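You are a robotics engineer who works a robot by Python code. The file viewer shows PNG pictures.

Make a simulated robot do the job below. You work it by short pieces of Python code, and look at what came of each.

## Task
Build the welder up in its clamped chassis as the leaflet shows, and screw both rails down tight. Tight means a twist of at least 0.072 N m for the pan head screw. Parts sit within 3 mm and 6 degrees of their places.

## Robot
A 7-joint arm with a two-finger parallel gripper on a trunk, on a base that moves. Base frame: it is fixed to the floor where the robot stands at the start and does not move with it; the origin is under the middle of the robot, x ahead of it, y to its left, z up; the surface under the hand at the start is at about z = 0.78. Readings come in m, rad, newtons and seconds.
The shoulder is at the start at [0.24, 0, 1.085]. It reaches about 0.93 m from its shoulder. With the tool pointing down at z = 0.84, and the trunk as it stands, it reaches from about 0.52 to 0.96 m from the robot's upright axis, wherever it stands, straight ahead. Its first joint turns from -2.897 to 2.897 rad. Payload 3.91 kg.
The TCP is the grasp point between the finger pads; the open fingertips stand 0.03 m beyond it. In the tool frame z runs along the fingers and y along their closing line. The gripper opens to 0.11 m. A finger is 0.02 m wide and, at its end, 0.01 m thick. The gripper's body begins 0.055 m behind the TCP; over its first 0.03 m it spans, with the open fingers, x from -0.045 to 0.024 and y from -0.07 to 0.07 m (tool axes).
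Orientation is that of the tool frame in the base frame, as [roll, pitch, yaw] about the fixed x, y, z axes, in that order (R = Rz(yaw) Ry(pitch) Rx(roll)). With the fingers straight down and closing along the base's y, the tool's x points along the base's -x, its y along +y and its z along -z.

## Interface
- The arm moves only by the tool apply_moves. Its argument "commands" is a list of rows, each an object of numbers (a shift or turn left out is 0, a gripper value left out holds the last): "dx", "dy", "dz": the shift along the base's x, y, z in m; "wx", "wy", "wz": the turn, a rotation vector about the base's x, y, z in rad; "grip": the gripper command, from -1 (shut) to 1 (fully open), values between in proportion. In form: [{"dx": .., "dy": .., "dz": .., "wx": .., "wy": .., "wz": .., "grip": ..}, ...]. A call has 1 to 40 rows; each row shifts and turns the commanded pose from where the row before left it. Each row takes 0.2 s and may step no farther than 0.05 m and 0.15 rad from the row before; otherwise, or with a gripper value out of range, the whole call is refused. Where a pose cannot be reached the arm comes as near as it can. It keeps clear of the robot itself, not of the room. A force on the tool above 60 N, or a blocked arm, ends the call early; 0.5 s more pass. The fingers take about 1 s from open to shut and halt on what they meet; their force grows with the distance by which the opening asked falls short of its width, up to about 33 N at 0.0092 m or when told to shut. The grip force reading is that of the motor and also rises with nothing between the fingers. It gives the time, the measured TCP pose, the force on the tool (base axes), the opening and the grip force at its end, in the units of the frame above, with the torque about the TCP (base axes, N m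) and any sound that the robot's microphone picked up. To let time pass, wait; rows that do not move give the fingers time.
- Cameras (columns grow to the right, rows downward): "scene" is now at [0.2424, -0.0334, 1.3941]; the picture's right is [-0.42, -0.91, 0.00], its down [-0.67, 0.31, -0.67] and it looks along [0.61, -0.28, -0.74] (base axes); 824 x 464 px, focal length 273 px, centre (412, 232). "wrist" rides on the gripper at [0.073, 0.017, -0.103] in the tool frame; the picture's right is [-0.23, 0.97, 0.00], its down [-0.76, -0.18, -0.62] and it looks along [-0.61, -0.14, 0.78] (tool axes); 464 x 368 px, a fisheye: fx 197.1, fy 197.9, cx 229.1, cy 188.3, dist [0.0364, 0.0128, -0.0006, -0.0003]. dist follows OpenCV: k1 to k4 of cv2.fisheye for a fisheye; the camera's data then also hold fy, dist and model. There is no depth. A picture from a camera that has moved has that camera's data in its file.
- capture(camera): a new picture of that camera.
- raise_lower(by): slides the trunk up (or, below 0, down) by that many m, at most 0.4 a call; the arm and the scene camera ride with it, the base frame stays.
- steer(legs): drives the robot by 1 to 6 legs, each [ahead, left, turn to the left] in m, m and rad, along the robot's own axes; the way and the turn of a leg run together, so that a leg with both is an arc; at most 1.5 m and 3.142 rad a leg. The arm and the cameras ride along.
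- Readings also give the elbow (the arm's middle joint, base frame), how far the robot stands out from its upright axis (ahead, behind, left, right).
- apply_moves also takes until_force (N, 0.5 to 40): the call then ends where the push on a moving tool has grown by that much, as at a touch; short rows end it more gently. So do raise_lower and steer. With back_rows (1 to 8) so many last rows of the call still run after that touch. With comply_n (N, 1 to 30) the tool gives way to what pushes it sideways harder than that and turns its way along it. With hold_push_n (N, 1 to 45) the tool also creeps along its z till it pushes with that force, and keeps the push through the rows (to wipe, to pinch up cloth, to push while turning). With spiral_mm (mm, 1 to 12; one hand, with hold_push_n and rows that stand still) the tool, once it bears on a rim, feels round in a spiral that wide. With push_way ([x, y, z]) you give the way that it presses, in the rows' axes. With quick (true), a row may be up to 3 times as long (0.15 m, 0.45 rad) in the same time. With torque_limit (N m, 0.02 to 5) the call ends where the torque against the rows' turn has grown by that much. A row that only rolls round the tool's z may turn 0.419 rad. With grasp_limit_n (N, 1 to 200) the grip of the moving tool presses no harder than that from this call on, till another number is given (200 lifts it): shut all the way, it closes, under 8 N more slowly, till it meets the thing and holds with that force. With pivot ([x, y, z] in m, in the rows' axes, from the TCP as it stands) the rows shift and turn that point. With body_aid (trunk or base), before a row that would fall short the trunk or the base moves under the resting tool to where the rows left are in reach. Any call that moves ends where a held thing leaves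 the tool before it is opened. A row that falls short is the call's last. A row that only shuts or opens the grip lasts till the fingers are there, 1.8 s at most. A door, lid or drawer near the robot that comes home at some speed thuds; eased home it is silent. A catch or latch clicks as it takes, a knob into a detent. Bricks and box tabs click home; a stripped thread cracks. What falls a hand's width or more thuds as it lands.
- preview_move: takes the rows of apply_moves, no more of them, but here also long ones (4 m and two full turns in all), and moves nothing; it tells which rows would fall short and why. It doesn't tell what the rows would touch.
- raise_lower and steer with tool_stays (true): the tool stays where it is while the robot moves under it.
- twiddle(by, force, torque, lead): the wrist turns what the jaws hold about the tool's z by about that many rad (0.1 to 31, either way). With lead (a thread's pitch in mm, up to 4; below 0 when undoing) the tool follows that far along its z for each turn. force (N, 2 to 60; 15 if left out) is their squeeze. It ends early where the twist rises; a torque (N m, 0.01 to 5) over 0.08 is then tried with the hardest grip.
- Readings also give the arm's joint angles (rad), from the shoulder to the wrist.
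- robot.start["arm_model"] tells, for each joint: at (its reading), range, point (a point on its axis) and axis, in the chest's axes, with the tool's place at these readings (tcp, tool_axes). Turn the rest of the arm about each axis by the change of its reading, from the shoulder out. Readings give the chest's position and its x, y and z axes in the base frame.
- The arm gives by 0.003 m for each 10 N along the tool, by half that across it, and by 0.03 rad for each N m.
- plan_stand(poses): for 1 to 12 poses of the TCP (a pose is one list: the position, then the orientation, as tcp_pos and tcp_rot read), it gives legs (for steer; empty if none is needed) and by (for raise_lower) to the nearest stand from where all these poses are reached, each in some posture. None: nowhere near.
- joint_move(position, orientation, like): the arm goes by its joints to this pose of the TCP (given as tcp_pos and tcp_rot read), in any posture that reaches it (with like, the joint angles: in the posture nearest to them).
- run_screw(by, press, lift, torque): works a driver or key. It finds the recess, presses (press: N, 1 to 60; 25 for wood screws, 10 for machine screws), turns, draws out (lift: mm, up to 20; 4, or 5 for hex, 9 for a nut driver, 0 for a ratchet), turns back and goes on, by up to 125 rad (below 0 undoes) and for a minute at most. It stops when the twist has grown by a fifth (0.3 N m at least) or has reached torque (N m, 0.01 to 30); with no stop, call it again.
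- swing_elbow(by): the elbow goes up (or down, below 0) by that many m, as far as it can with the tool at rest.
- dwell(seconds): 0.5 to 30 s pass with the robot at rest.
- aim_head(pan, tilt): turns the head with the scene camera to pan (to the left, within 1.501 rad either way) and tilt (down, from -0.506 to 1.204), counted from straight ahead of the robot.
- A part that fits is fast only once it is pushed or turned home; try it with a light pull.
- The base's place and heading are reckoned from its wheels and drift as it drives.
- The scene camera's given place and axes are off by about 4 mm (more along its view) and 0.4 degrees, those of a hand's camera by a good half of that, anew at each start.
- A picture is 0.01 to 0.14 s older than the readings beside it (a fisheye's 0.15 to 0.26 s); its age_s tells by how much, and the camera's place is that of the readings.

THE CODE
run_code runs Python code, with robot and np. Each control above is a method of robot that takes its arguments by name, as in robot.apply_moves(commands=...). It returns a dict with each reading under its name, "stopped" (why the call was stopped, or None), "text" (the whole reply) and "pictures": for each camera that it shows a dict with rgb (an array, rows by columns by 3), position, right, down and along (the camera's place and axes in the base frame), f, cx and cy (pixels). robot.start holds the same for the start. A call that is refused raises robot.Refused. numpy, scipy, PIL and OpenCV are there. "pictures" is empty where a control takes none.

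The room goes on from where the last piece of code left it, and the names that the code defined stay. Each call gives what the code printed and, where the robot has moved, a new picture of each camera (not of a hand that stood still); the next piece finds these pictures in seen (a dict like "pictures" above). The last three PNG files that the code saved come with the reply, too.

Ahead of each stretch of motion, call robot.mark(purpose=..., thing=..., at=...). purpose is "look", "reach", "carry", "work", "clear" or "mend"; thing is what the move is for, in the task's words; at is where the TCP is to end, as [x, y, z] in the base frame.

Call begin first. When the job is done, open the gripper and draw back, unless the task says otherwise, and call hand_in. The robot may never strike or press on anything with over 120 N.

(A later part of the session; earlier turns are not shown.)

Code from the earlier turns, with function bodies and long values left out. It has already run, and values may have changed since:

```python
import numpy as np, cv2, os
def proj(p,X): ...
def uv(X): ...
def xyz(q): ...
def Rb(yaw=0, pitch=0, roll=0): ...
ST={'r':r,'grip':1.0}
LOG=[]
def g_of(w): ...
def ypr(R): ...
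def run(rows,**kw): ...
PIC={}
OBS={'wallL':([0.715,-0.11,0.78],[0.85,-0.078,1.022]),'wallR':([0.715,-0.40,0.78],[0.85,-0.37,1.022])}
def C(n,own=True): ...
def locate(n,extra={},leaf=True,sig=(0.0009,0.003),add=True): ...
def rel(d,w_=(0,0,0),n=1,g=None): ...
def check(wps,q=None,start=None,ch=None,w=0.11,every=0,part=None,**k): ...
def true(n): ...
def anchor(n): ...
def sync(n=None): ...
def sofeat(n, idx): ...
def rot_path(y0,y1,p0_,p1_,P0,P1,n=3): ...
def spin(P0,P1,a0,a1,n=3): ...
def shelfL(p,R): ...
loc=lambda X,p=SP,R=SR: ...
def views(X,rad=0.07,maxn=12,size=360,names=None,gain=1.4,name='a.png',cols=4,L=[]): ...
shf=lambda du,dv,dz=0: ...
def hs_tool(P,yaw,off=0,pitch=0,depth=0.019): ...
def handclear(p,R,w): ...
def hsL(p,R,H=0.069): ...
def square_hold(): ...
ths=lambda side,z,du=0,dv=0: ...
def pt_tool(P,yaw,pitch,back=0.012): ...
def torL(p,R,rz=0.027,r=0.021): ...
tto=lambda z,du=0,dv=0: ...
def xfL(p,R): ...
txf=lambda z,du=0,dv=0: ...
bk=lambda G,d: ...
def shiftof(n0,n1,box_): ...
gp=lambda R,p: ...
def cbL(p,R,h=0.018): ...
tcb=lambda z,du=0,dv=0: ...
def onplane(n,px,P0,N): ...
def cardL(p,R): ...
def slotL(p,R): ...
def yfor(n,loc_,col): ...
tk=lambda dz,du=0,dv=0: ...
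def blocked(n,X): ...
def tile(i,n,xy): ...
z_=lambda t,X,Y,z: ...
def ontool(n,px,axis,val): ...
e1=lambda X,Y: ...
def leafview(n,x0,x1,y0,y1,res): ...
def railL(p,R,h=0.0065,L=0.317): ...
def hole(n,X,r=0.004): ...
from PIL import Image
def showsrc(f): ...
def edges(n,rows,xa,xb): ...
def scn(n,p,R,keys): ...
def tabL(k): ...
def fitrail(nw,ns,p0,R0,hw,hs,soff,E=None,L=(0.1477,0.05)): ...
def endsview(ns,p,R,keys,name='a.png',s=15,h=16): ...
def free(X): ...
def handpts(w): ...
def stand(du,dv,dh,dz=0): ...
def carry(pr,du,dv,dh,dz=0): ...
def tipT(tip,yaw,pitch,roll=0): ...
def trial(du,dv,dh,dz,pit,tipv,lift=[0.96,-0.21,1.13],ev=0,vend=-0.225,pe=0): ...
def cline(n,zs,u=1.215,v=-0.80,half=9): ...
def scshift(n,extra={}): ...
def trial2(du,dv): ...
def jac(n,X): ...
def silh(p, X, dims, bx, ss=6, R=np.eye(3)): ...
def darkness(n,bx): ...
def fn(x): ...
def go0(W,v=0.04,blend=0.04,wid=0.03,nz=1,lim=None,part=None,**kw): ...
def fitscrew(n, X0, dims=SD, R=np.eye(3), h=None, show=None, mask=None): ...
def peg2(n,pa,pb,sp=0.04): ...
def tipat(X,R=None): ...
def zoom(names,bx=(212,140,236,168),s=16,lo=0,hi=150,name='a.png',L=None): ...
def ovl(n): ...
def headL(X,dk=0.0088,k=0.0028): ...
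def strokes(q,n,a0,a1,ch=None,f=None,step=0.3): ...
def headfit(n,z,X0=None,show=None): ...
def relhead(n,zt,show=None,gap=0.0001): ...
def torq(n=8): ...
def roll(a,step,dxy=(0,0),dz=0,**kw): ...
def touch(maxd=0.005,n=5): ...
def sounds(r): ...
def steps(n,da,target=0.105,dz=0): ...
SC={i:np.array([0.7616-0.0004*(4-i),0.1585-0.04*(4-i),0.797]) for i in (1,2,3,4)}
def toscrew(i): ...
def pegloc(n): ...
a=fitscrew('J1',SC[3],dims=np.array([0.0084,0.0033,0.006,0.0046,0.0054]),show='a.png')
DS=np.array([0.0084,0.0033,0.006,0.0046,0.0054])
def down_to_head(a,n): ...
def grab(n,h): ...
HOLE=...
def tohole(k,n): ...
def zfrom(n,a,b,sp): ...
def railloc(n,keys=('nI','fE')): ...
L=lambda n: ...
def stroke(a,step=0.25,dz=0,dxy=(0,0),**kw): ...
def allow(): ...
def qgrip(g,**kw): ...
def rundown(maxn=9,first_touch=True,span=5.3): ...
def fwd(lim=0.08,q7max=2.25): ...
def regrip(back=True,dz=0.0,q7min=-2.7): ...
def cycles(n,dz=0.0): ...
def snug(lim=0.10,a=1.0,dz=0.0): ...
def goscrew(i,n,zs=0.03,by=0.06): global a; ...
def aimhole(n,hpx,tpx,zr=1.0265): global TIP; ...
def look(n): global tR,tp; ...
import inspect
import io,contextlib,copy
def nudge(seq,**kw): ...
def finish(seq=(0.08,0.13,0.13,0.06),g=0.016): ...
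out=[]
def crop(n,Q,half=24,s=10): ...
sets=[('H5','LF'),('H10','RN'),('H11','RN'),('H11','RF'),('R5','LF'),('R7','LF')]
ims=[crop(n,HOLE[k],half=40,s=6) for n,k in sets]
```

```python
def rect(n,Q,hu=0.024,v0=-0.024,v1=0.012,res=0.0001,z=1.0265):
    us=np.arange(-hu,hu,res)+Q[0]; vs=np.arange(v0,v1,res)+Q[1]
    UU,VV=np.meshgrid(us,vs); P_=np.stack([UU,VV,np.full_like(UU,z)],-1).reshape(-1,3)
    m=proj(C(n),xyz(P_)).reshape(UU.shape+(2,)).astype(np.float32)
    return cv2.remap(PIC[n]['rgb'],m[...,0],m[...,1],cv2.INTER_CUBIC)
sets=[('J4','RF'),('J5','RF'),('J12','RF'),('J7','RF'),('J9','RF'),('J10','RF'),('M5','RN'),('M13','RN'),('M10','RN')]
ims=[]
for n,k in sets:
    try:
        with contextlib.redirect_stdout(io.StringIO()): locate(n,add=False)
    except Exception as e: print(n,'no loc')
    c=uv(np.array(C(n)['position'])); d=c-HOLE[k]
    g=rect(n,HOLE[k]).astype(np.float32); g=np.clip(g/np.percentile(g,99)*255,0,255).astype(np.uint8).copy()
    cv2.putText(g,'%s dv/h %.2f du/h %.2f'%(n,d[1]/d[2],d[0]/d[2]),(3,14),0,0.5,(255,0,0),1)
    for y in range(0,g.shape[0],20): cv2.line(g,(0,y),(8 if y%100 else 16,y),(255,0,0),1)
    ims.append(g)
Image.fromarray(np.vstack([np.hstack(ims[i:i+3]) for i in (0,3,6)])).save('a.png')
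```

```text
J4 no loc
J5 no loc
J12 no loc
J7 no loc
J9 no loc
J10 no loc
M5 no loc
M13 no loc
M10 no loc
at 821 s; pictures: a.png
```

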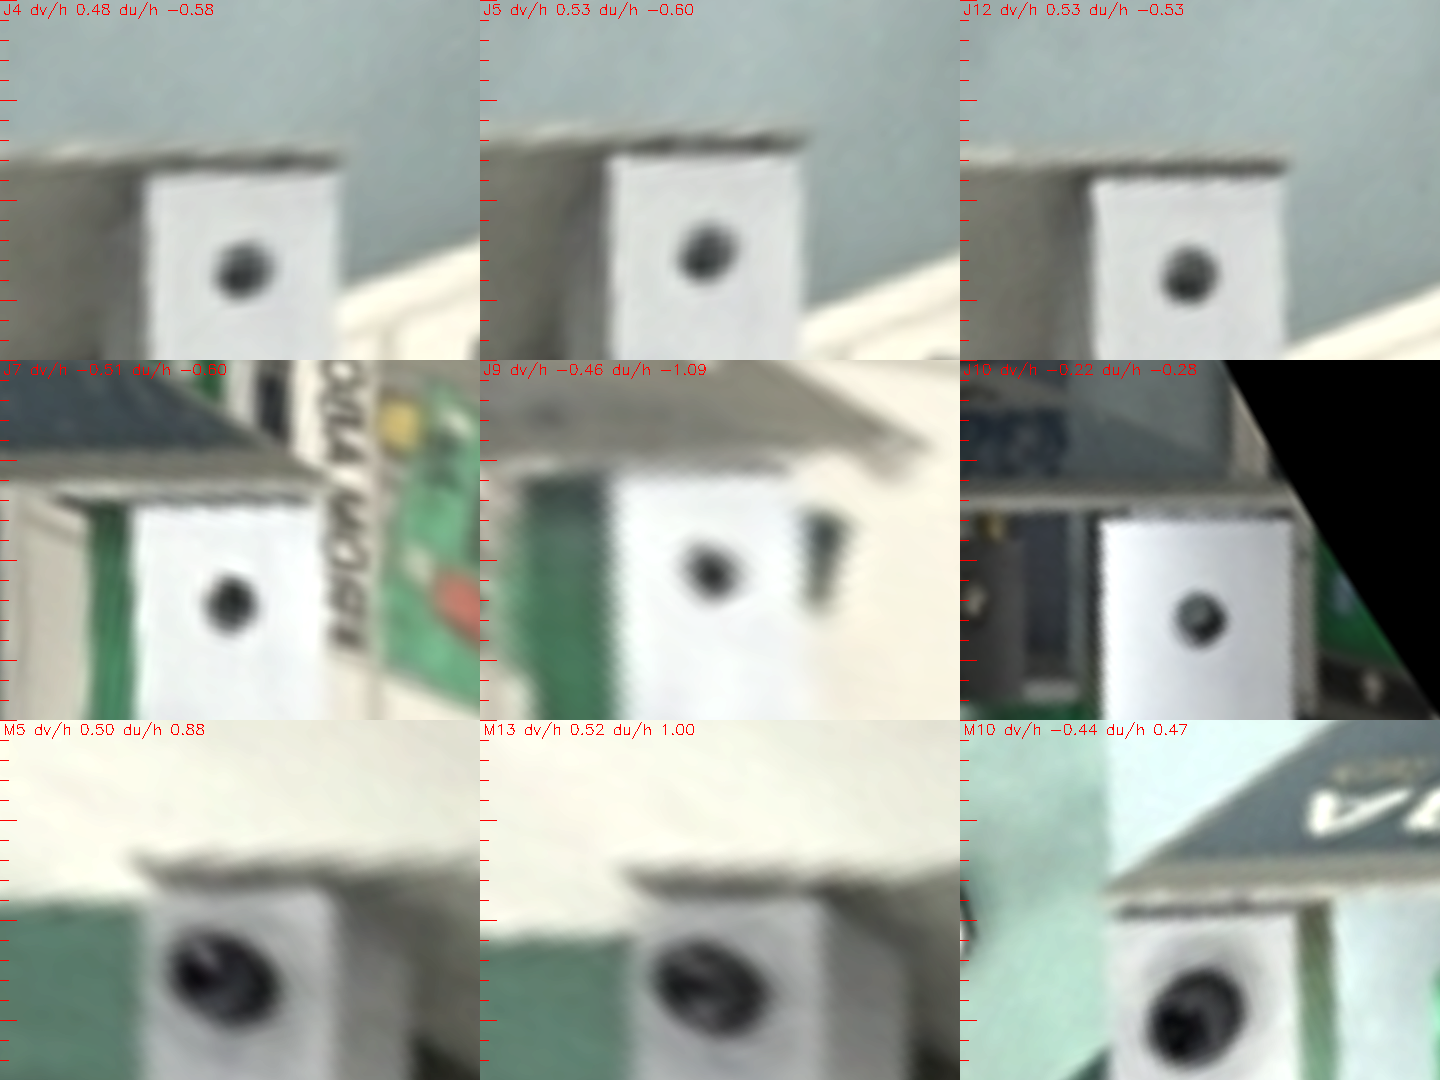

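```python
import traceback
try: locate('M16',add=False)
except Exception: traceback.print_exc()
import linecache,re
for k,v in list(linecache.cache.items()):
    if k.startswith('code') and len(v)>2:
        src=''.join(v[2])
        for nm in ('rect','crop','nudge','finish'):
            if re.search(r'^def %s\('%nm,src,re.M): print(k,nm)
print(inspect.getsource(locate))
```

```text
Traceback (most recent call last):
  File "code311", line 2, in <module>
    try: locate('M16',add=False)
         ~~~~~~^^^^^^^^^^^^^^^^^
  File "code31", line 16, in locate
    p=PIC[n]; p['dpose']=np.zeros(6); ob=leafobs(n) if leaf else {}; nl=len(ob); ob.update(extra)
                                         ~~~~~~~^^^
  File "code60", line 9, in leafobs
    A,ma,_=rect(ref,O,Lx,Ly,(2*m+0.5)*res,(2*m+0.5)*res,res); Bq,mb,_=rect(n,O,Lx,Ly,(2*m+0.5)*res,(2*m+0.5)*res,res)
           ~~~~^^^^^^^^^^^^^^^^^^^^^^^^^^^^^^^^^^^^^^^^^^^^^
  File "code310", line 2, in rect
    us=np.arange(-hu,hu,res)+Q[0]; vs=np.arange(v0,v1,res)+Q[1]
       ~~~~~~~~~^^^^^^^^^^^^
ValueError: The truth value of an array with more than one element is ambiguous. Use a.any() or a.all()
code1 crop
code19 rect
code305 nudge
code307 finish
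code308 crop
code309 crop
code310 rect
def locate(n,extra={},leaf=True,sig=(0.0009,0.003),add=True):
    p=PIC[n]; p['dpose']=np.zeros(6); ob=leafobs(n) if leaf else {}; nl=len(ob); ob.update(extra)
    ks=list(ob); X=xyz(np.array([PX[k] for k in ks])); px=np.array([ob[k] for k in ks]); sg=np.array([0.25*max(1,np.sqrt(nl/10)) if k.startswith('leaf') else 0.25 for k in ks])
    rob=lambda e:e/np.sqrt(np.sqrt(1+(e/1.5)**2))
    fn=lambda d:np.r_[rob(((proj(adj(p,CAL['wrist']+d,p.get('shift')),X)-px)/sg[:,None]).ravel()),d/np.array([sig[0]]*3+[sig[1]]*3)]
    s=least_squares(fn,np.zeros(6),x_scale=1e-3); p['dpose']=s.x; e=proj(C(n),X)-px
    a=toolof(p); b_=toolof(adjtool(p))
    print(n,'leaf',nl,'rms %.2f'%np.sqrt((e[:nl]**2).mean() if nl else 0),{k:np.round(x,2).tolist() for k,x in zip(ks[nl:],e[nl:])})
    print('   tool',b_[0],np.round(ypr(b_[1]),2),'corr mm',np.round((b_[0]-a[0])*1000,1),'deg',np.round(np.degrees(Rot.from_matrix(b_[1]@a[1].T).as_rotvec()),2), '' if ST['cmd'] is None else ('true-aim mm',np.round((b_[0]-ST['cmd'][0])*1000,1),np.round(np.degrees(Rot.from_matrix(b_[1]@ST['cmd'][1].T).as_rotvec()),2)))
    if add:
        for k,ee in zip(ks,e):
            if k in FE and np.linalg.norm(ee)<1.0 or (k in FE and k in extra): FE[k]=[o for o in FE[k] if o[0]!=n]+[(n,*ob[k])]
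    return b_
at 821 s; pictures: none, as the robot has not moved
```

```python
import ast
def restore(cell,name):
    src=''.join(linecache.cache[cell][2]); t=ast.parse(src)
    for nd in t.body:
        if isinstance(nd,ast.FunctionDef) and nd.name==name:
            exec(compile(ast.Module([nd],[]),cell,'exec'),globals())
flat_=rect
restore('code19','rect'); restore('code1','crop')
for n in ['G7','G8','G9','G10','G11','G12','G13','G14','G15','G16','G17','G18','G19','G20','J5','J6','J7','J8','J9','J10','J11','J12','M6','M8','M9','M10','M11','M12','M13','M16']:
    try:
        with contextlib.redirect_stdout(io.StringIO()): b_=locate(n,add=False)
        print(n,b_[0],np.round(ypr(b_[1]),1),'w',PIC[n]['gw'],'q7',PIC[n]['q'][6],'read z %.4f'%PIC[n]['tcp'][0][2])
    except Exception as e: print(n,'-', 'w',PIC[n]['gw'],'q7',PIC[n]['q'][6])
print(DS)
```

```text
G7 [ 0.7258 -0.0904  1.0591] [-89.8   0.1   0.2] w 0.0083 q7 -0.304 read z 1.0582
G8 [ 0.7261 -0.0898  1.0575] [-89.9   0.2   0.1] w 0.0083 q7 -0.302 read z 1.0574
G9 [ 0.7259 -0.0896  1.0578] [-89.9   0.2   0.1] w 0.0173 q7 -0.3 read z 1.0578
G10 [ 0.726  -0.0891  1.0586] [-87.4   0.2  -0.2] w 0.0147 q7 -0.305 read z 1.0579
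G11 [ 0.7272 -0.0888  1.063 ] [-41.9   0.8  -0.4] w 0.0 q7 -1.044 read z 1.0623
G12 [ 0.7272 -0.0888  1.063 ] [-41.9   0.8  -0.4] w 0.0171 q7 -1.044 read z 1.0623
G13 [ 0.7272 -0.089   1.0631] [-41.9   0.8  -0.4] w 0.0171 q7 -1.122 read z 1.0623
G14 [ 0.7271 -0.0889  1.0581] [-41.9   0.1   0.1] w 0.0171 q7 -1.127 read z 1.0573
G15 [ 0.7251 -0.0892  1.0595] [94.1 -0.3 -0.5] w 0.0077 q7 2.731 read z 1.0581
G16 [ 0.7245 -0.0886  1.0609] [94.3 -0.2 -0.1] w 0.0164 q7 2.724 read z 1.0610
G17 [ 0.7277 -0.0882  1.0581] [26.6  0.1  0.1] w 0.0164 q7 -2.302 read z 1.0576
G18 [ 0.7249 -0.0885  1.0597] [93.3  0.2 -0.3] w 0.0158 q7 2.724 read z 1.0579
G19 [ 0.7266 -0.0893  1.0579] [-45.2   0.4   0.3] w 0.0155 q7 -1.094 read z 1.0572
G20 [ 0.7249 -0.0894  1.0585] [-141.5    0.5   -0.2] w 0.0185 q7 0.555 read z 1.0585
J5 [ 0.7234 -0.3818  1.067 ] [-89.9   0.    0. ] w 0.0074 q7 -1.171 read z 1.0668
J6 [ 0.7242 -0.3827  1.0601] [-90.1   0.   -0.1] w 0.0074 q7 -1.175 read z 1.0600
J7 [ 0.7231 -0.3842  1.0597] [126.6  -0.   -0.2] w 0.0074 q7 1.292 read z 1.0585
J8 - w 0.0085 q7 -1.232
J9 - w 0.0079 q7 2.199
J10 [ 0.7243 -0.3835  1.0589] [170.9   0.1  -0.3] w 0.0075 q7 0.496 read z 1.0583
J11 [ 0.7231 -0.383   1.0573] [-91.1   0.4  -0.2] w 0.0165 q7 -1.152 read z 1.0571
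J12 [ 0.7232 -0.3811  1.0575] [-103.     0.2   -0.2] w 0.0174 q7 -0.948 read z 1.0576
M6 [ 0.8329 -0.3856  1.064 ] [-89.9  -0.    0. ] w 0.0077 q7 -1.223 read z 1.0649
M8 [ 0.8342 -0.3853  1.0634] [-89.9  -0.    0. ] w 0.0077 q7 -1.225 read z 1.0626
M9 [ 0.8337 -0.3849  1.0581] [-89.9  -0.    0. ] w 0.0077 q7 -1.222 read z 1.0577
M10 [ 0.8331 -0.3818  1.0601] [72.4 -0.5 -0.3] w 0.0079 q7 2.204 read z 1.0589
M11 [ 0.8335 -0.3847  1.0593] [-136.1   -0.4   -0.1] w 0.0076 q7 -0.433 read z 1.0585
M12 [ 0.8341 -0.3851  1.0584] [-101.9   -0.4   -0.2] w 0.0163 q7 -1.018 read z 1.0575
M13 [ 0.8339 -0.3841  1.0587] [-96.2  -0.4  -0.1] w 0.0072 q7 -1.115 read z 1.0584
M16 [ 0.8353 -0.3822  1.0594] [-150.2   -1.1    0. ] w 0.0161 q7 -0.173 read z 1.0582
[0.0084 0.0033 0.006  0.0046 0.0054]
at 821 s; pictures: none, as the robot has not moved
```

```python
r=run(rel([-0.0009,-0.0021,0.0],n=1)+rel([0,0,0],n=2))
sync('M17'); locate('M17',add=False)
print(relhead('M17',0.030))
Image.fromarray(zoom(['M16','M17'],hi=None,bx=(200,132,248,178))).save('b.png')
```

```text
t 821.7 tcp [ 0.8348 -0.382   1.057 ] ypr [-150.3    -1.03   -0.03] F [ 0.4 -1.1 -0.3] T [-0.03 -0.01  0.01] w 0.0161 ff 0.0 stop None
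   q [1.422, 1.78, -1.492, 1.737, -1.347, 1.592, -0.178] elbow [ 0.4827 -0.4766  1.2403] trunk [-0.679, 0.004]
   >> mean force: [0.34, -0.28, 0.31]
   >> joints allow a turn about the tool's z of: [2.618, -2.793]
   >> stops so far: 1
M17 leaf 27 rms 0.17 {}
   tool [ 0.835  -0.3841  1.0593] [-150.21   -1.01   -0.05] corr mm [-2.7 -0.5  0.6] deg [-0.12  0.05 -0.17] 
(array([-0.0002, -0.0006,  0.    ]), array([-0.0005,  0.0004,  0.03  ]))
at 822 s; pictures: scene, wrist, b.png
```

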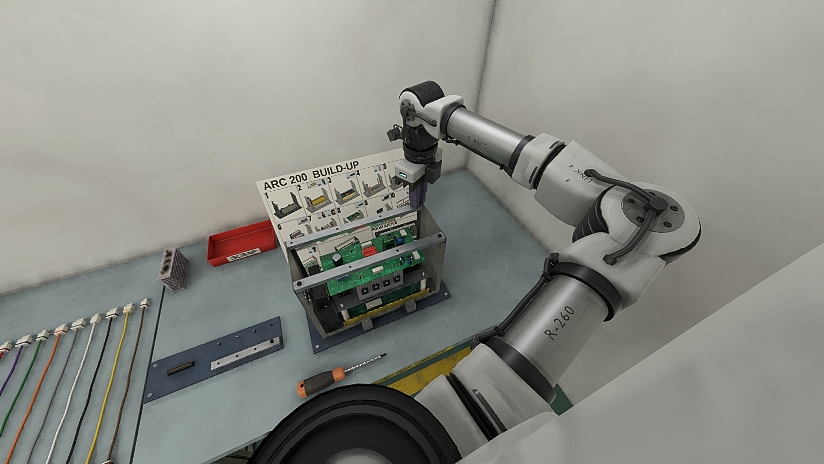

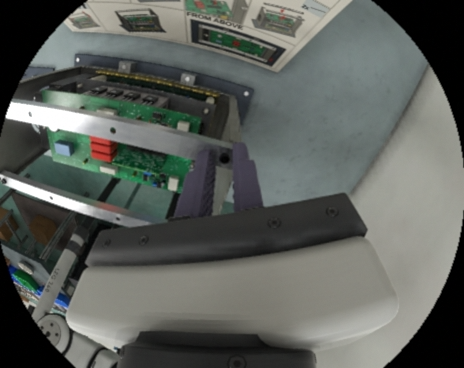

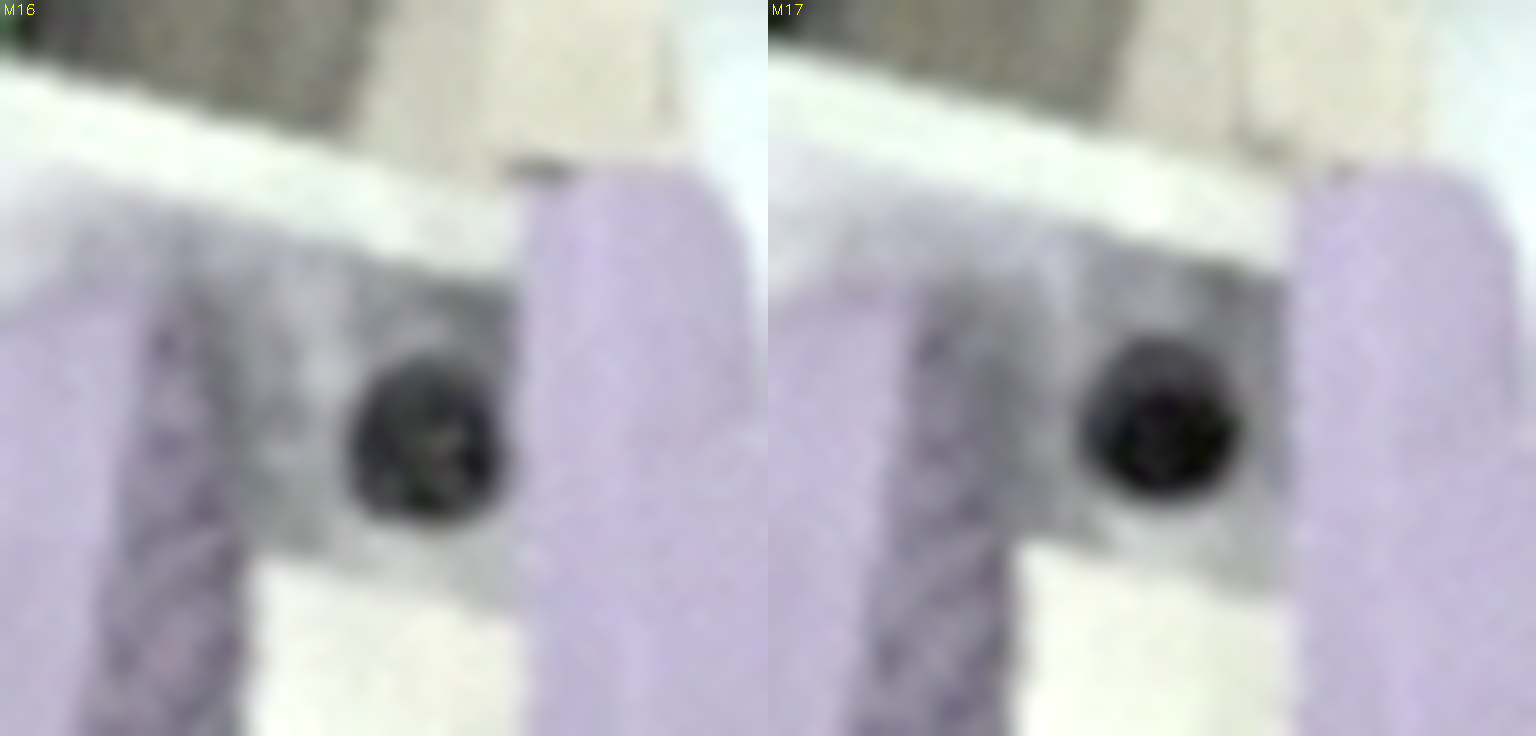

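```python
r=qgrip(-1,grasp_limit_n=200); print(r['grip_width'],r['contact_force'],r['wrist_torque'])
r=stroke(1.2,0.25,torque_limit=0.085)
print(r['wrist_torque'])
```

```text
0.0069 [0.5, -0.7, 0.2] [-0.05, 0.0, 0.02]
   rolled 1.19 t 825.6 z 1.0588 F [0.0, 0.1, -1.1] Tz 0.02 w 0.0072 el 1.275 allow [1.396, -4.014] [] None
[0.05, 0.03, 0.02]
at 826 s; pictures: scene, wrist
```

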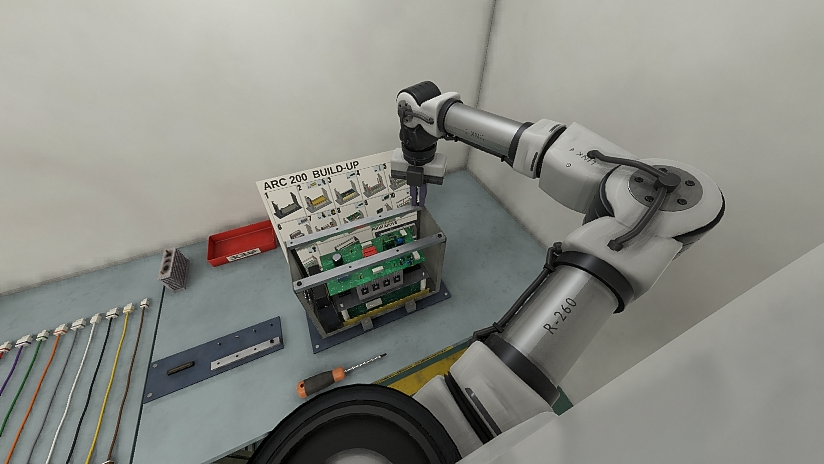

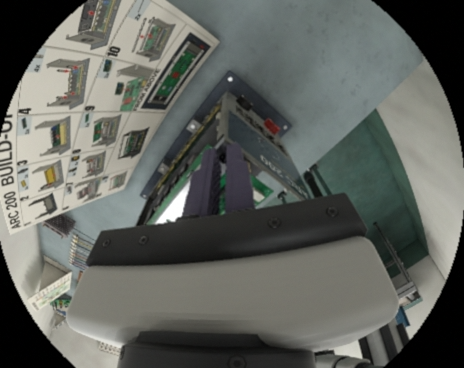

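```python
r=stroke(1.0,0.25,torque_limit=0.05)
print(r['wrist_torque'])
sync('M18')
try: locate('M18',add=False)
except Exception as e: print(e)
```

```text
rolled 0.19 t 826.6 z 1.0588 F [0.3, 0.0, -0.1] Tz -0.07 w 0.0073 el 1.280 allow [1.047, -4.189] [] stopped in row 4: the torque grew by the amount asked; the commanded pose is now the measured one
[0.02, 0.02, -0.07]
M18 leaf 2 rms 0.10 {}
   tool [ 0.8357 -0.3825  1.0588] [129.24  -1.11  -0.14] corr mm [-0.8  2.8 -0.5] deg [ 0.2  -0.25 -0.19]
at 827 s; pictures: scene, wrist
```

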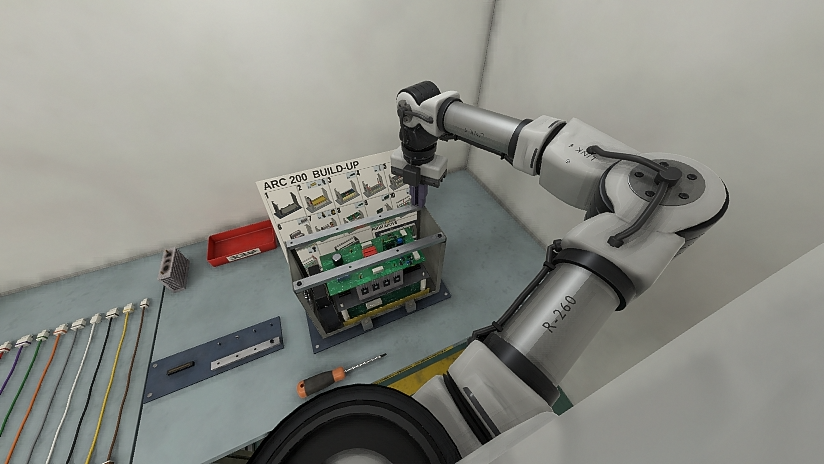

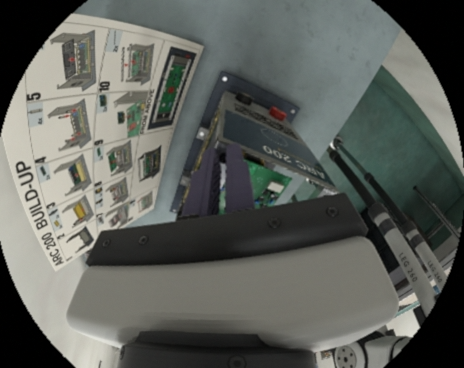

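```python
qgrip(g_of(0.016)); stroke(-2.7-ST['r']['joint angles'][6],0.4)
sync('M19')
try: locate('M19',add=False)
except Exception as e: print(e)
print(relhead('M19',0.030))
Image.fromarray(zoom(['M17','M19'],hi=None,bx=(200,132,248,178))).save('b.png')
```

```text
rolled -3.88 t 830.7 z 1.0577 F [-0.7, 0.2, 0.8] Tz 0.01 w 0.0152 el 1.205 allow [5.061, -0.349] [] None
M19 leaf 2 rms 0.13 {}
   tool [ 0.8353 -0.3864  1.0589] [-6.79 -0.93 -0.13] corr mm [-1.  -1.4 -0.2] deg [-0.39 -0.27 -0.41] 
(array([-0.0006,  0.0005,  0.    ]), array([0.0007, 0.0004, 0.03  ]))
at 831 s; pictures: scene, wrist, b.png
```

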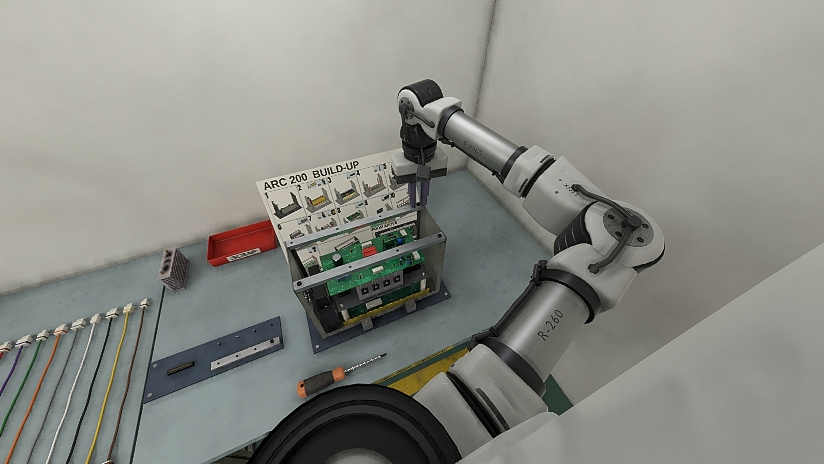

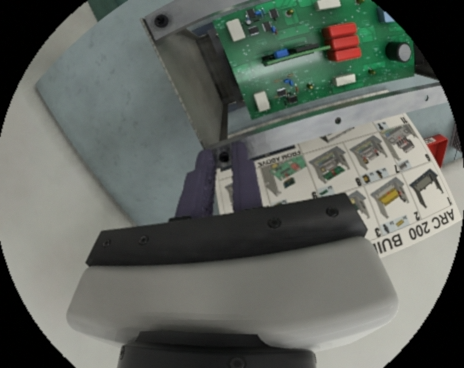

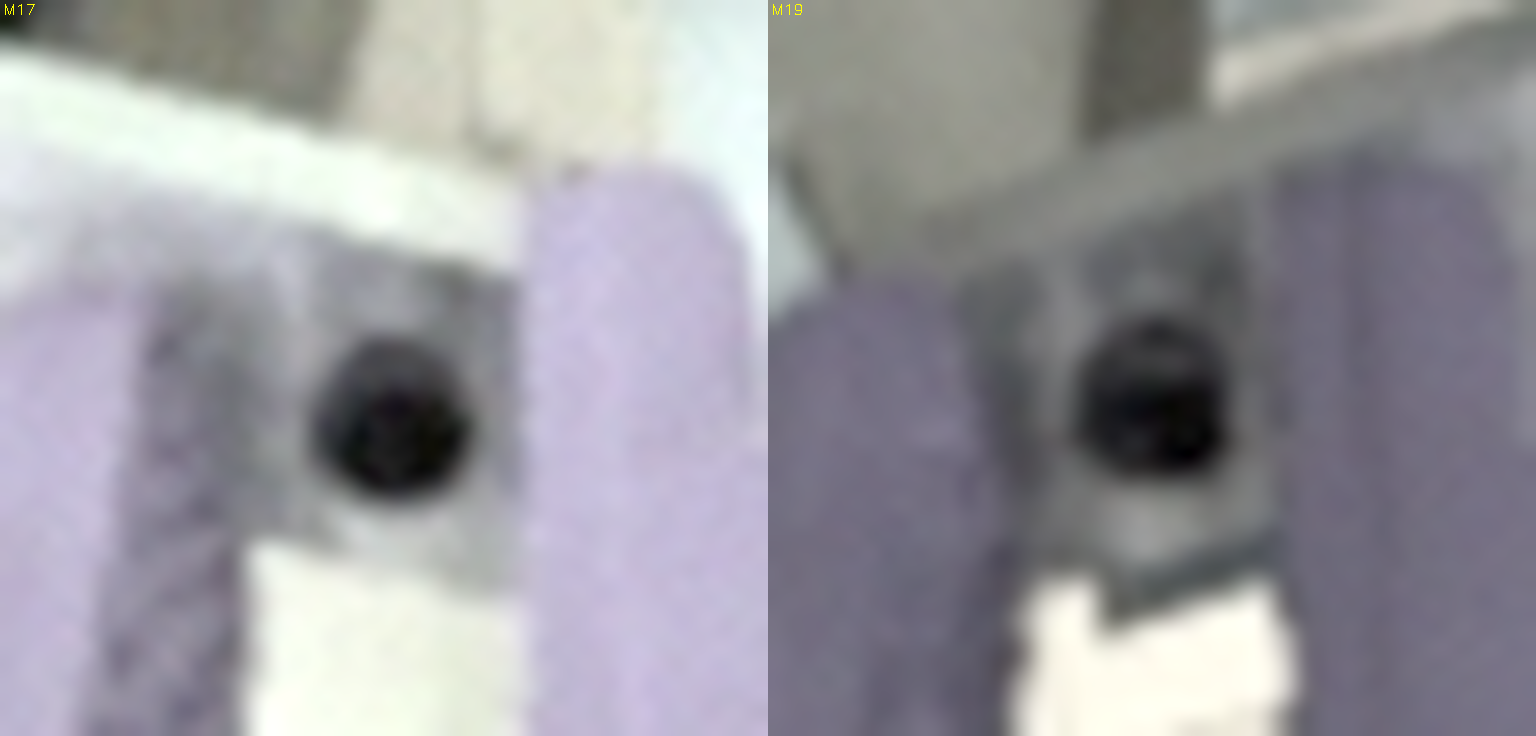

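```python
r=qgrip(-1,grasp_limit_n=200); print(r['grip_width'],r['contact_force'],r['wrist_torque'])
TOT=[38.2]
r=fwd(lim=0.085)
print(r['wrist_torque'])
sync('M20')
try: locate('M20',add=False)
except Exception as e: print(e)
```

```text
0.0074 [-0.3, -1.6, -0.5] [0.0, 0.0, -0.01]
   rolled 0.79 t 833.8 z 1.0579 F [-2.9, 0.2, -1.1] Tz 0.1 w 0.0075 el 1.216 allow [3.84, -1.047] [] stopped in row 6: the torque grew by the amount asked; the commanded pose is now the measured one
   total 39.0
[-0.03, 0.07, 0.1]
M20 leaf 12 rms 0.35 {}
   tool [ 0.8355 -0.3866  1.0596] [-53.48  -0.85  -0.1 ] corr mm [-1.7 -1.  -0.1] deg [-0.16 -0.23 -0.74]
at 834 s; pictures: scene, wrist
```

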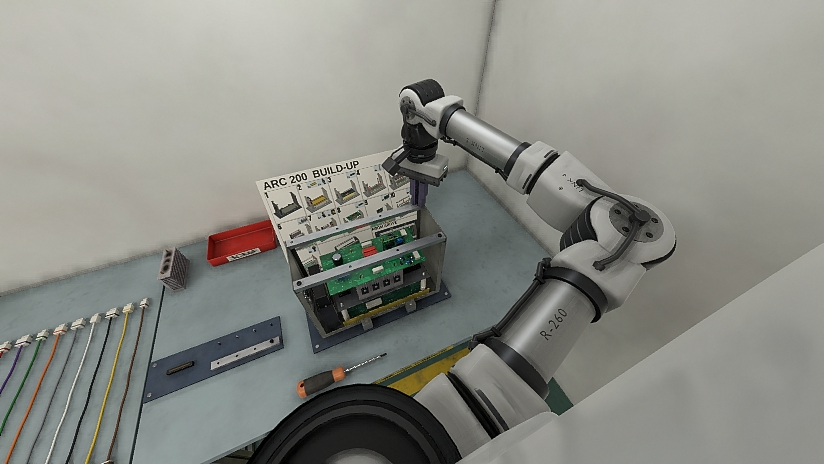

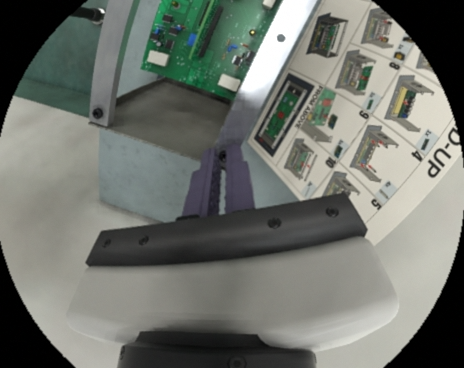

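```python
torq(6)
sync('M21'); locate('M21',add=False)
Image.fromarray(zoom(['M20','M21'],hi=None,bx=(200,132,248,178))).save('b.png')
```

```text
torque [0.017 0.062 0.045] +-0.008 Tz [0.04 0.07 0.03 0.08 0.02 0.03] F [-2.3  1.   0.1] w 0.0075 z 1.0591
M21 leaf 41 rms 0.14 {}
   tool [ 0.8347 -0.3852  1.0591] [-53.1   -1.26  -0.22] corr mm [-2.3  0.5 -0.4] deg [-0.03 -0.04 -0.13]
at 836 s; pictures: scene, wrist, b.png
```

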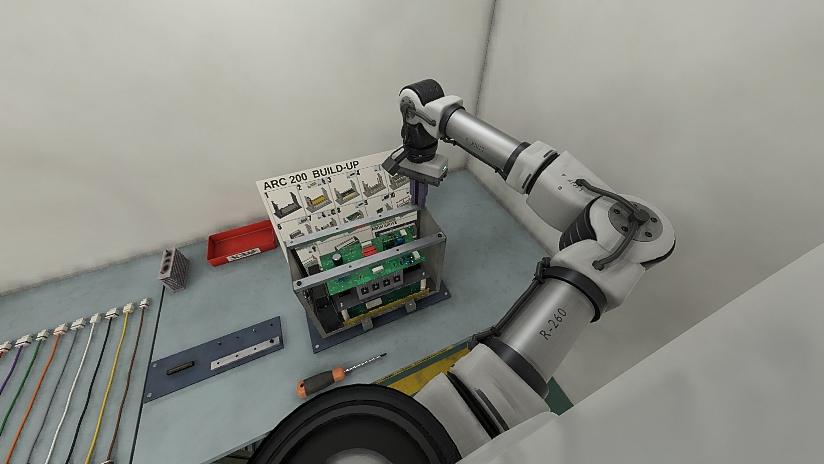

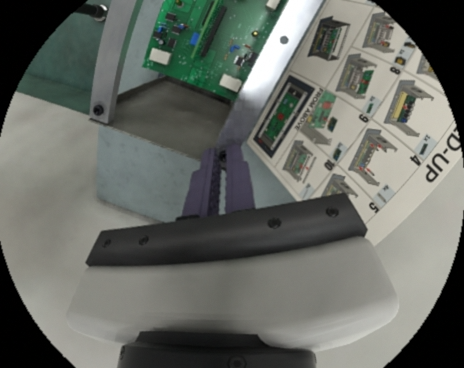

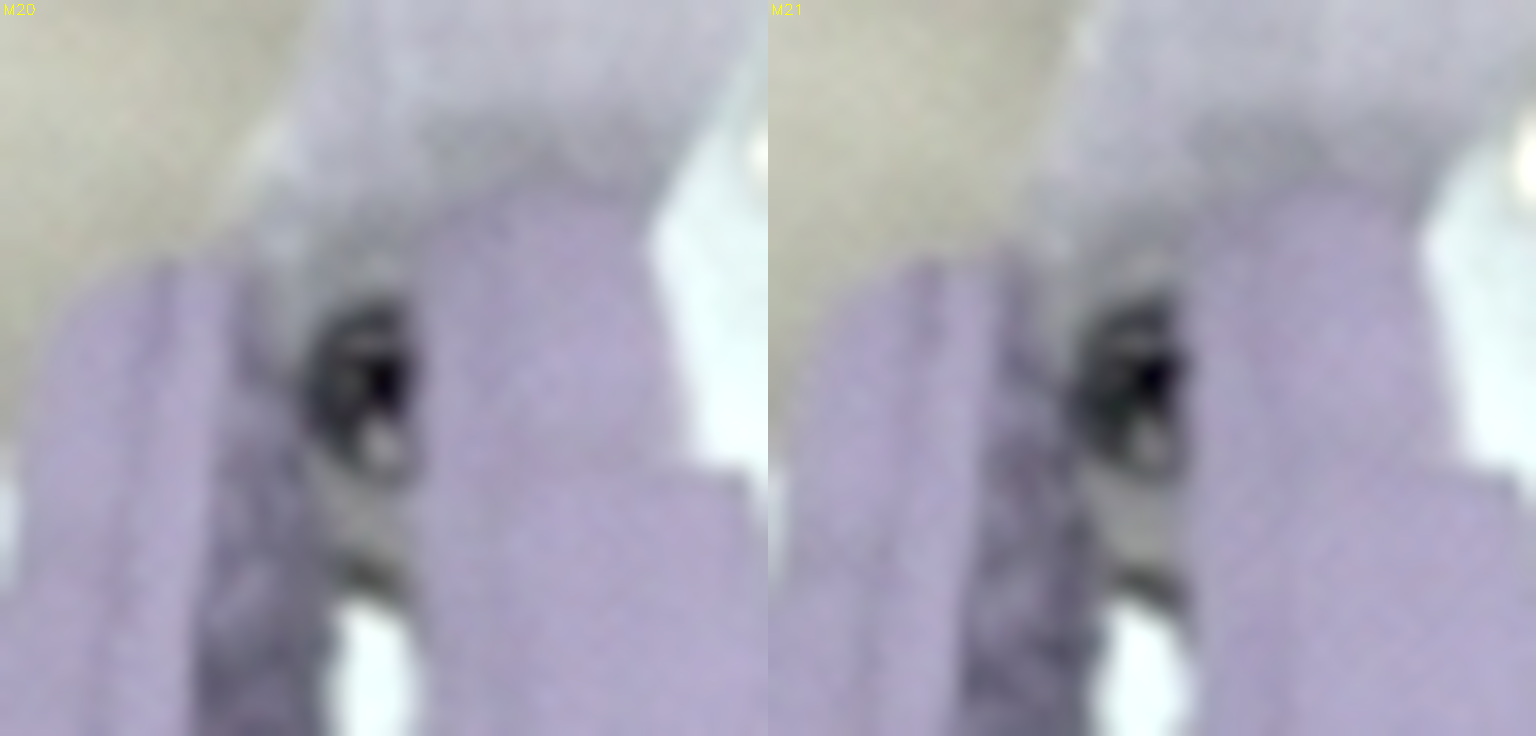

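```python
qgrip(g_of(0.017)); sync('M22'); locate('M22',add=False); anchor('M22')
print(SC)
goscrew(1,'N1',zs=0.03,by=0.06)
```

```text
M22 leaf 42 rms 0.15 {}
   tool [ 0.8348 -0.3851  1.0591] [-53.08  -1.26  -0.23] corr mm [-2.3  0.5 -0.4] deg [-0.04 -0.02 -0.11] 
{1: array([0.7604, 0.0385, 0.797 ]), 2: array([0.7608, 0.0785, 0.797 ]), 3: array([0.7612, 0.1185, 0.797 ]), 4: array([0.7616, 0.1585, 0.797 ])}
rows 19 min {'up': 0.08, 'fore': 0.035, 'wrist': 0.08, 'fing': 0.008, 'body': 0.067, 'cam': 0.132} maxerr 0.0000 qend [ 0.61  1.61 -1.84  2.1  -1.68  1.32 -0.05] el [ 0.708 -0.307  1.167]
t 840.7 tcp [0.7604 0.0396 0.8702] ypr [-90.03  -0.     0.26] F [ 0.6 -0.2 -0.3] T [-0.03 -0.   -0.03] w 0.0177 ff 0.0 stop None
   q [0.59, 1.674, -1.878, 2.101, -1.639, 1.255, -0.049] elbow [ 0.7132 -0.3012  1.1894] trunk [-0.679, 0.003]
   >> joints allow a turn about the tool's z of: [3.142, -2.967]
   >> stops so far: 1
t 841.5 tcp [0.7604 0.0399 0.8701] ypr [-90.03   0.11   0.26] F [-0.  -0.8  0. ] T [-0.04 -0.01  0.02] w 0.0177 ff 0.0 stop None
   q [0.532, 1.813, -1.977, 2.098, -1.559, 1.101, -0.044] elbow [ 0.716  -0.2776  1.2432] trunk [-0.679, 0.003]
   >> stops so far: 1
rows 5 min {'up': 0.13, 'fore': 0.031, 'wrist': 0.072, 'fing': 0.031, 'body': 0.067, 'cam': 0.146} maxerr 0.0001 qend [ 0.52  1.76 -2.03  2.08 -1.62  1.08 -0.02] el [ 0.719 -0.277  1.218]
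t 843.0 tcp [0.7617 0.0392 0.8391] ypr [-90.03  -0.     0.26] F [-0.   0.2  0.5] T [-0.    0.01  0.  ] w 0.0177 ff 0.1 stop None
   q [0.513, 1.765, -2.037, 2.075, -1.623, 1.072, -0.026] elbow [ 0.7203 -0.277   1.2204] trunk [-0.679, 0.003]
   >> mean force: [0.07, -0.3, 0.27]
   >> joints allow a turn about the tool's z of: [2.967, -2.967]
   >> stops so far: 1
N1 leaf 0 rms 0.00 {'peg3': [0.01, -0.06], 'peg2': [0.04, 0.06], 'peg1': [-0.07, -0.0]}
   tool [0.7609 0.0391 0.8409] [-90.1    0.08   0.1 ] corr mm [-1.6  2.  -0.2] deg [ 0.    0.   -0.17] ('true-aim mm', array([0.5, 0.6, 0.9]), array([-0.08, -0.1 , -0.1 ]))
[0.7603 0.0385 0.797 ] [-0.0005 -0.0007  0.0439]
at 843 s; pictures: scene, wrist, a.png
```

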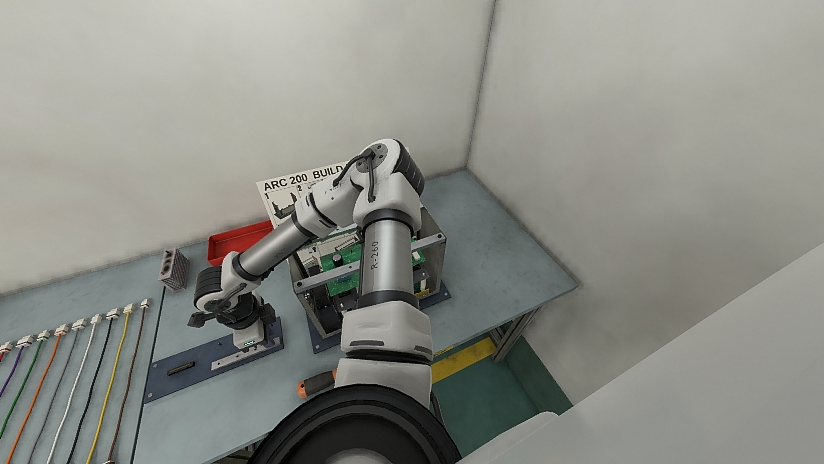

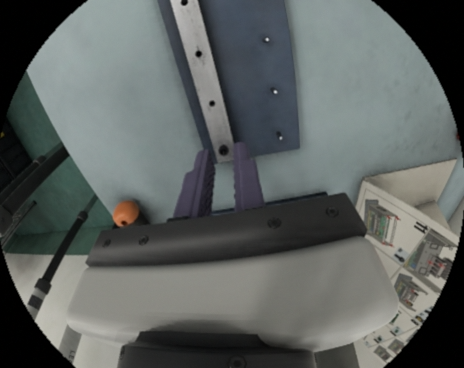

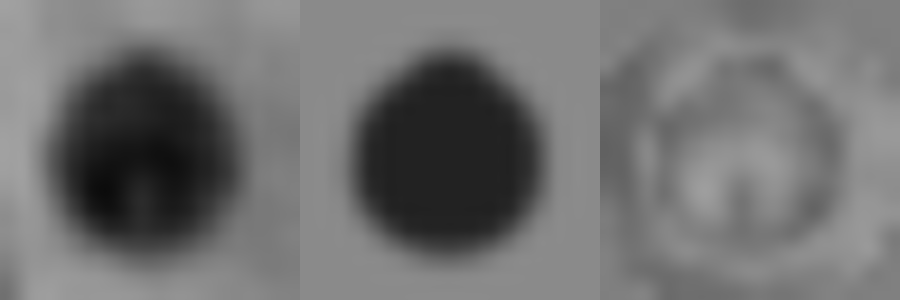

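```python
anchor('N1')
check([(np.array([a[0],a[1],0.8245]),Rb(-90))],w=0.018)
h=down_to_head(a,'N2')
print(ST['r']['contact_force'])
```

```text
rows 3 min {'up': 0.121, 'fore': 0.019, 'wrist': 0.07, 'fing': 0.016, 'body': 0.067, 'cam': 0.139} maxerr 0.0001 qend [ 0.5   1.74 -2.06  2.07 -1.65  1.06 -0.01] el [ 0.722 -0.273  1.209]
t 844.3 tcp [0.7604 0.0377 0.8232] ypr [-90.03  -0.     0.26] F [0.9 0.4 0.5] T [-0.01 -0.01  0.03] w 0.0177 ff 0.1 stop None
   q [0.503, 1.738, -2.068, 2.059, -1.66, 1.056, -0.016] elbow [ 0.7224 -0.2753  1.2094] trunk [-0.679, 0.003]
   >> mean force: [0.42, -0.09, -0.36]
   >> joints allow a turn about the tool's z of: [2.967, -2.967]
   >> stops so far: 1
N2 leaf 0 rms 0.00 {'peg3': [-0.01, 0.01], 'peg2': [-0.05, -0.02], 'peg1': [0.07, 0.01]}
   tool [0.7604 0.0385 0.8238] [-90.02   0.12   0.07] corr mm [-1.4  1.9 -1.1] deg [-0.    0.   -0.14] ('true-aim mm', array([ 0.1, -0. , -0.7]), array([-0.12, -0.07, -0.02]))
head in tool [ 0.0001 -0.0001  0.0268]
[0.9, 0.3, 0.5]
at 844 s; pictures: scene, wrist
```

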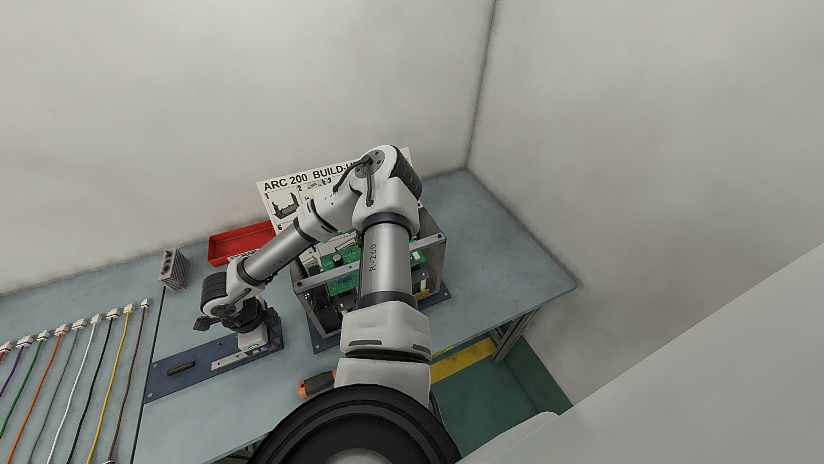

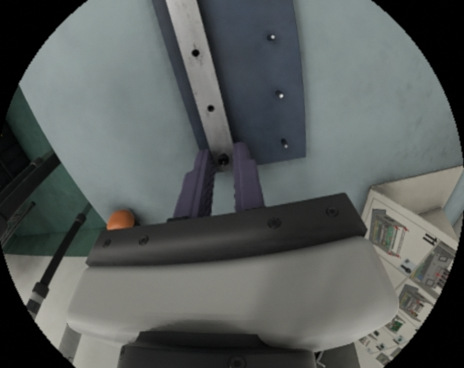

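```python
run(rel([0,0,0.0008])+[dict(grip=-1.0)],grasp_limit_n=200)
sync('N3'); pegloc('N3'); anchor('N3'); tp,tR=true('N3'); hh=tR.T@(a-tp); print('head in tool',hh); TIP=np.array([hh[0],0,hh[2]+0.010])
assert 0.0068<ST['r']['grip_width']<0.009
ST['held']=(TIP,np.diag([1.,-1,-1])); tohole('LF','N4')
```

```text
t 845.2 tcp [0.7603 0.0372 0.825 ] ypr [-90.03  -0.     0.26] F [-0.2  0.3 -0.8] T [ 0.01 -0.02  0.  ] w 0.0081 ff 33.3 stop None
   q [0.503, 1.74, -2.065, 2.061, -1.656, 1.056, -0.017] elbow [ 0.7248 -0.2757  1.2131] trunk [-0.679, 0.003]
   >> joints allow a turn about the tool's z of: [2.967, -2.967]
   >> stops so far: 1
N3 leaf 0 rms 0.00 {'peg3': [0.01, -0.02], 'peg2': [-0.13, 0.03], 'peg1': [0.13, 0.0]}
   tool [0.7602 0.0385 0.825 ] [-90.08   0.09   0.15] corr mm [-1.6  2.  -0.5] deg [-0.    0.   -0.14] ('true-aim mm', array([-0. , -0. ,  0.5]), array([-0.09, -0.15, -0.08]))
head in tool [ 0.0001 -0.0001  0.028 ]
rows 12 min {'up': 0.139, 'fore': 0.041, 'wrist': 0.074, 'fing': 0.018, 'body': 0.064, 'cam': 0.143, 'part': 0.01} maxerr 0.0000 qend [ 0.92  1.79 -1.41  1.95 -1.31  1.64 -0.5 ] el [ 0.634 -0.388  1.248]
t 848.6 tcp [ 0.8352 -0.0896  1.0722] ypr [-89.91  -0.17  -0.32] F [ 0.1  0.  -0.8] T [ 0.02 -0.02 -0.01] w 0.008 ff 32.9 stop None
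   q [0.929, 1.834, -1.442, 1.939, -1.272, 1.592, -0.525] elbow [ 0.6324 -0.3838  1.2594] trunk [-0.679, 0.003]
   >> mean force: [0.18, -0.2, -0.06]
   >> joints allow a turn about the tool's z of: [3.665, -2.443]
   >> stops so far: 1
N4 leaf 46 rms 0.13 {}
   tool [ 0.8379 -0.0902  1.0739] [-89.86  -0.11  -0.13] corr mm [-0.2  1.  -1.4] deg [-0.03 -0.09 -0.12] ('true-aim mm', array([ 1.3,  0.1, -2.1]), array([0.11, 0.13, 0.14]))
tip [ 0.8378 -0.09    1.0359]
at 849 s; pictures: scene, wrist, a.png
```

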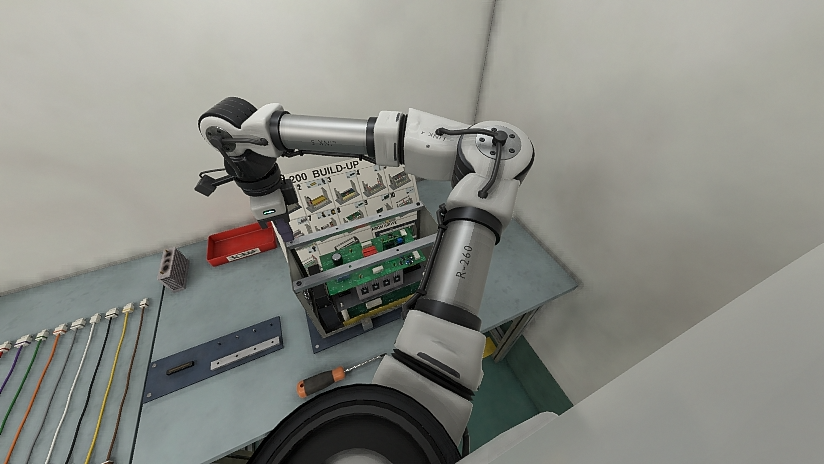

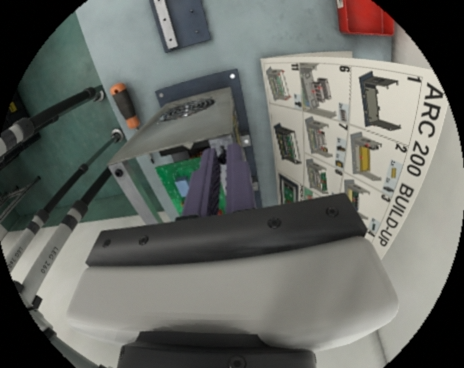

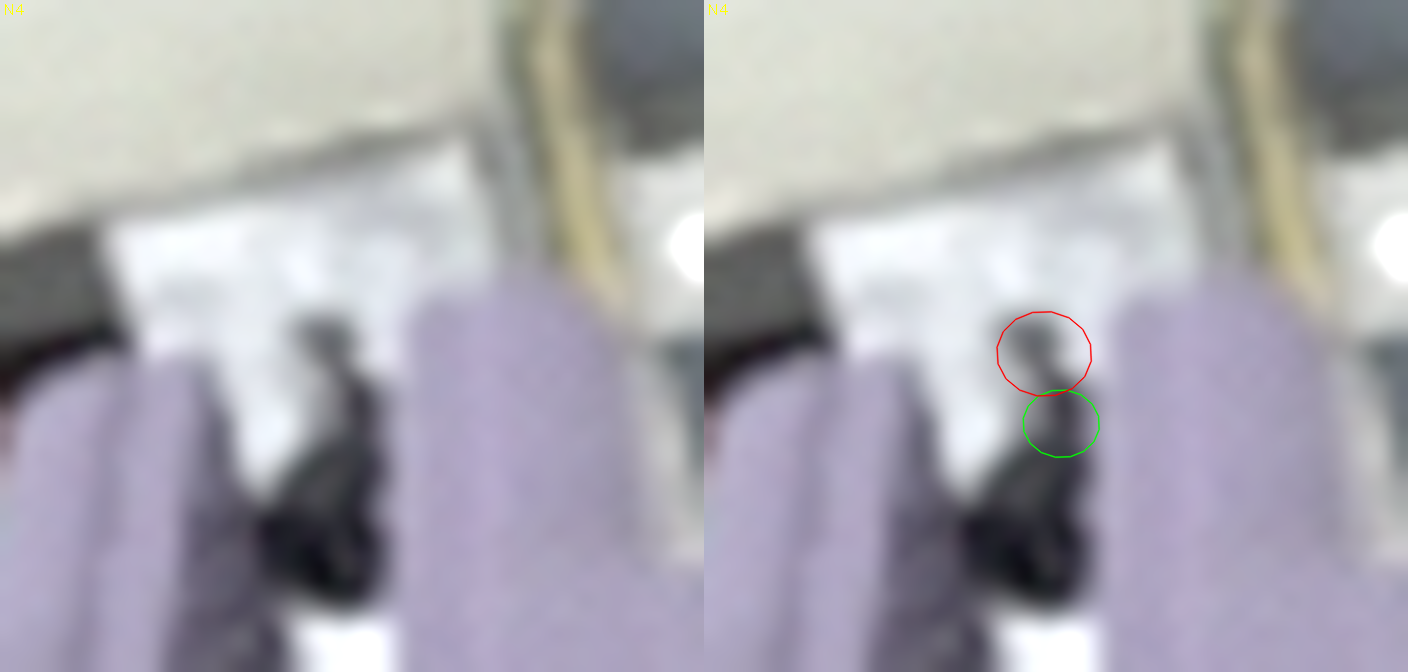

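```python
X,d=aimhole('N4',(221.7,147.5),(223.2,151.0))
X=X+[0,0.0004,0]; d=d+[0,0.0004,0]
r=run(rel([d[0]*0.75,d[1]*0.75,d[2]+0.004],n=3)+rel([0,0,0],n=2)); ST['cmd']=None
e=look('N5')
```

```text
TIP [ 0.0011 -0.0003  0.038 ] hole [ 0.8357 -0.0901  1.0265] d [-0.0019 -0.0011 -0.0094]
t 849.6 tcp [ 0.8339 -0.0907  1.0679] ypr [-89.91  -0.17  -0.21] F [0.2 0.3 0. ] T [-0.01 -0.02  0.03] w 0.008 ff 33.0 stop None
   q [0.932, 1.829, -1.449, 1.948, -1.279, 1.587, -0.522] elbow [ 0.6289 -0.3883  1.2606] trunk [-0.679, 0.003]
   >> mean force: [-0.43, 0.08, 0.37]
   >> joints allow a turn about the tool's z of: [3.665, -2.443]
   >> stops so far: 1
N5 leaf 44 rms 0.15 {}
   tool [ 0.8367 -0.0905  1.0693] [-89.95   0.01  -0.04] corr mm [0.1 1.2 0.4] deg [-0.07 -0.19 -0.13] 
tip-hole [0.0008 0.0003 0.0048]
at 850 s; pictures: scene, wrist, a.png
```

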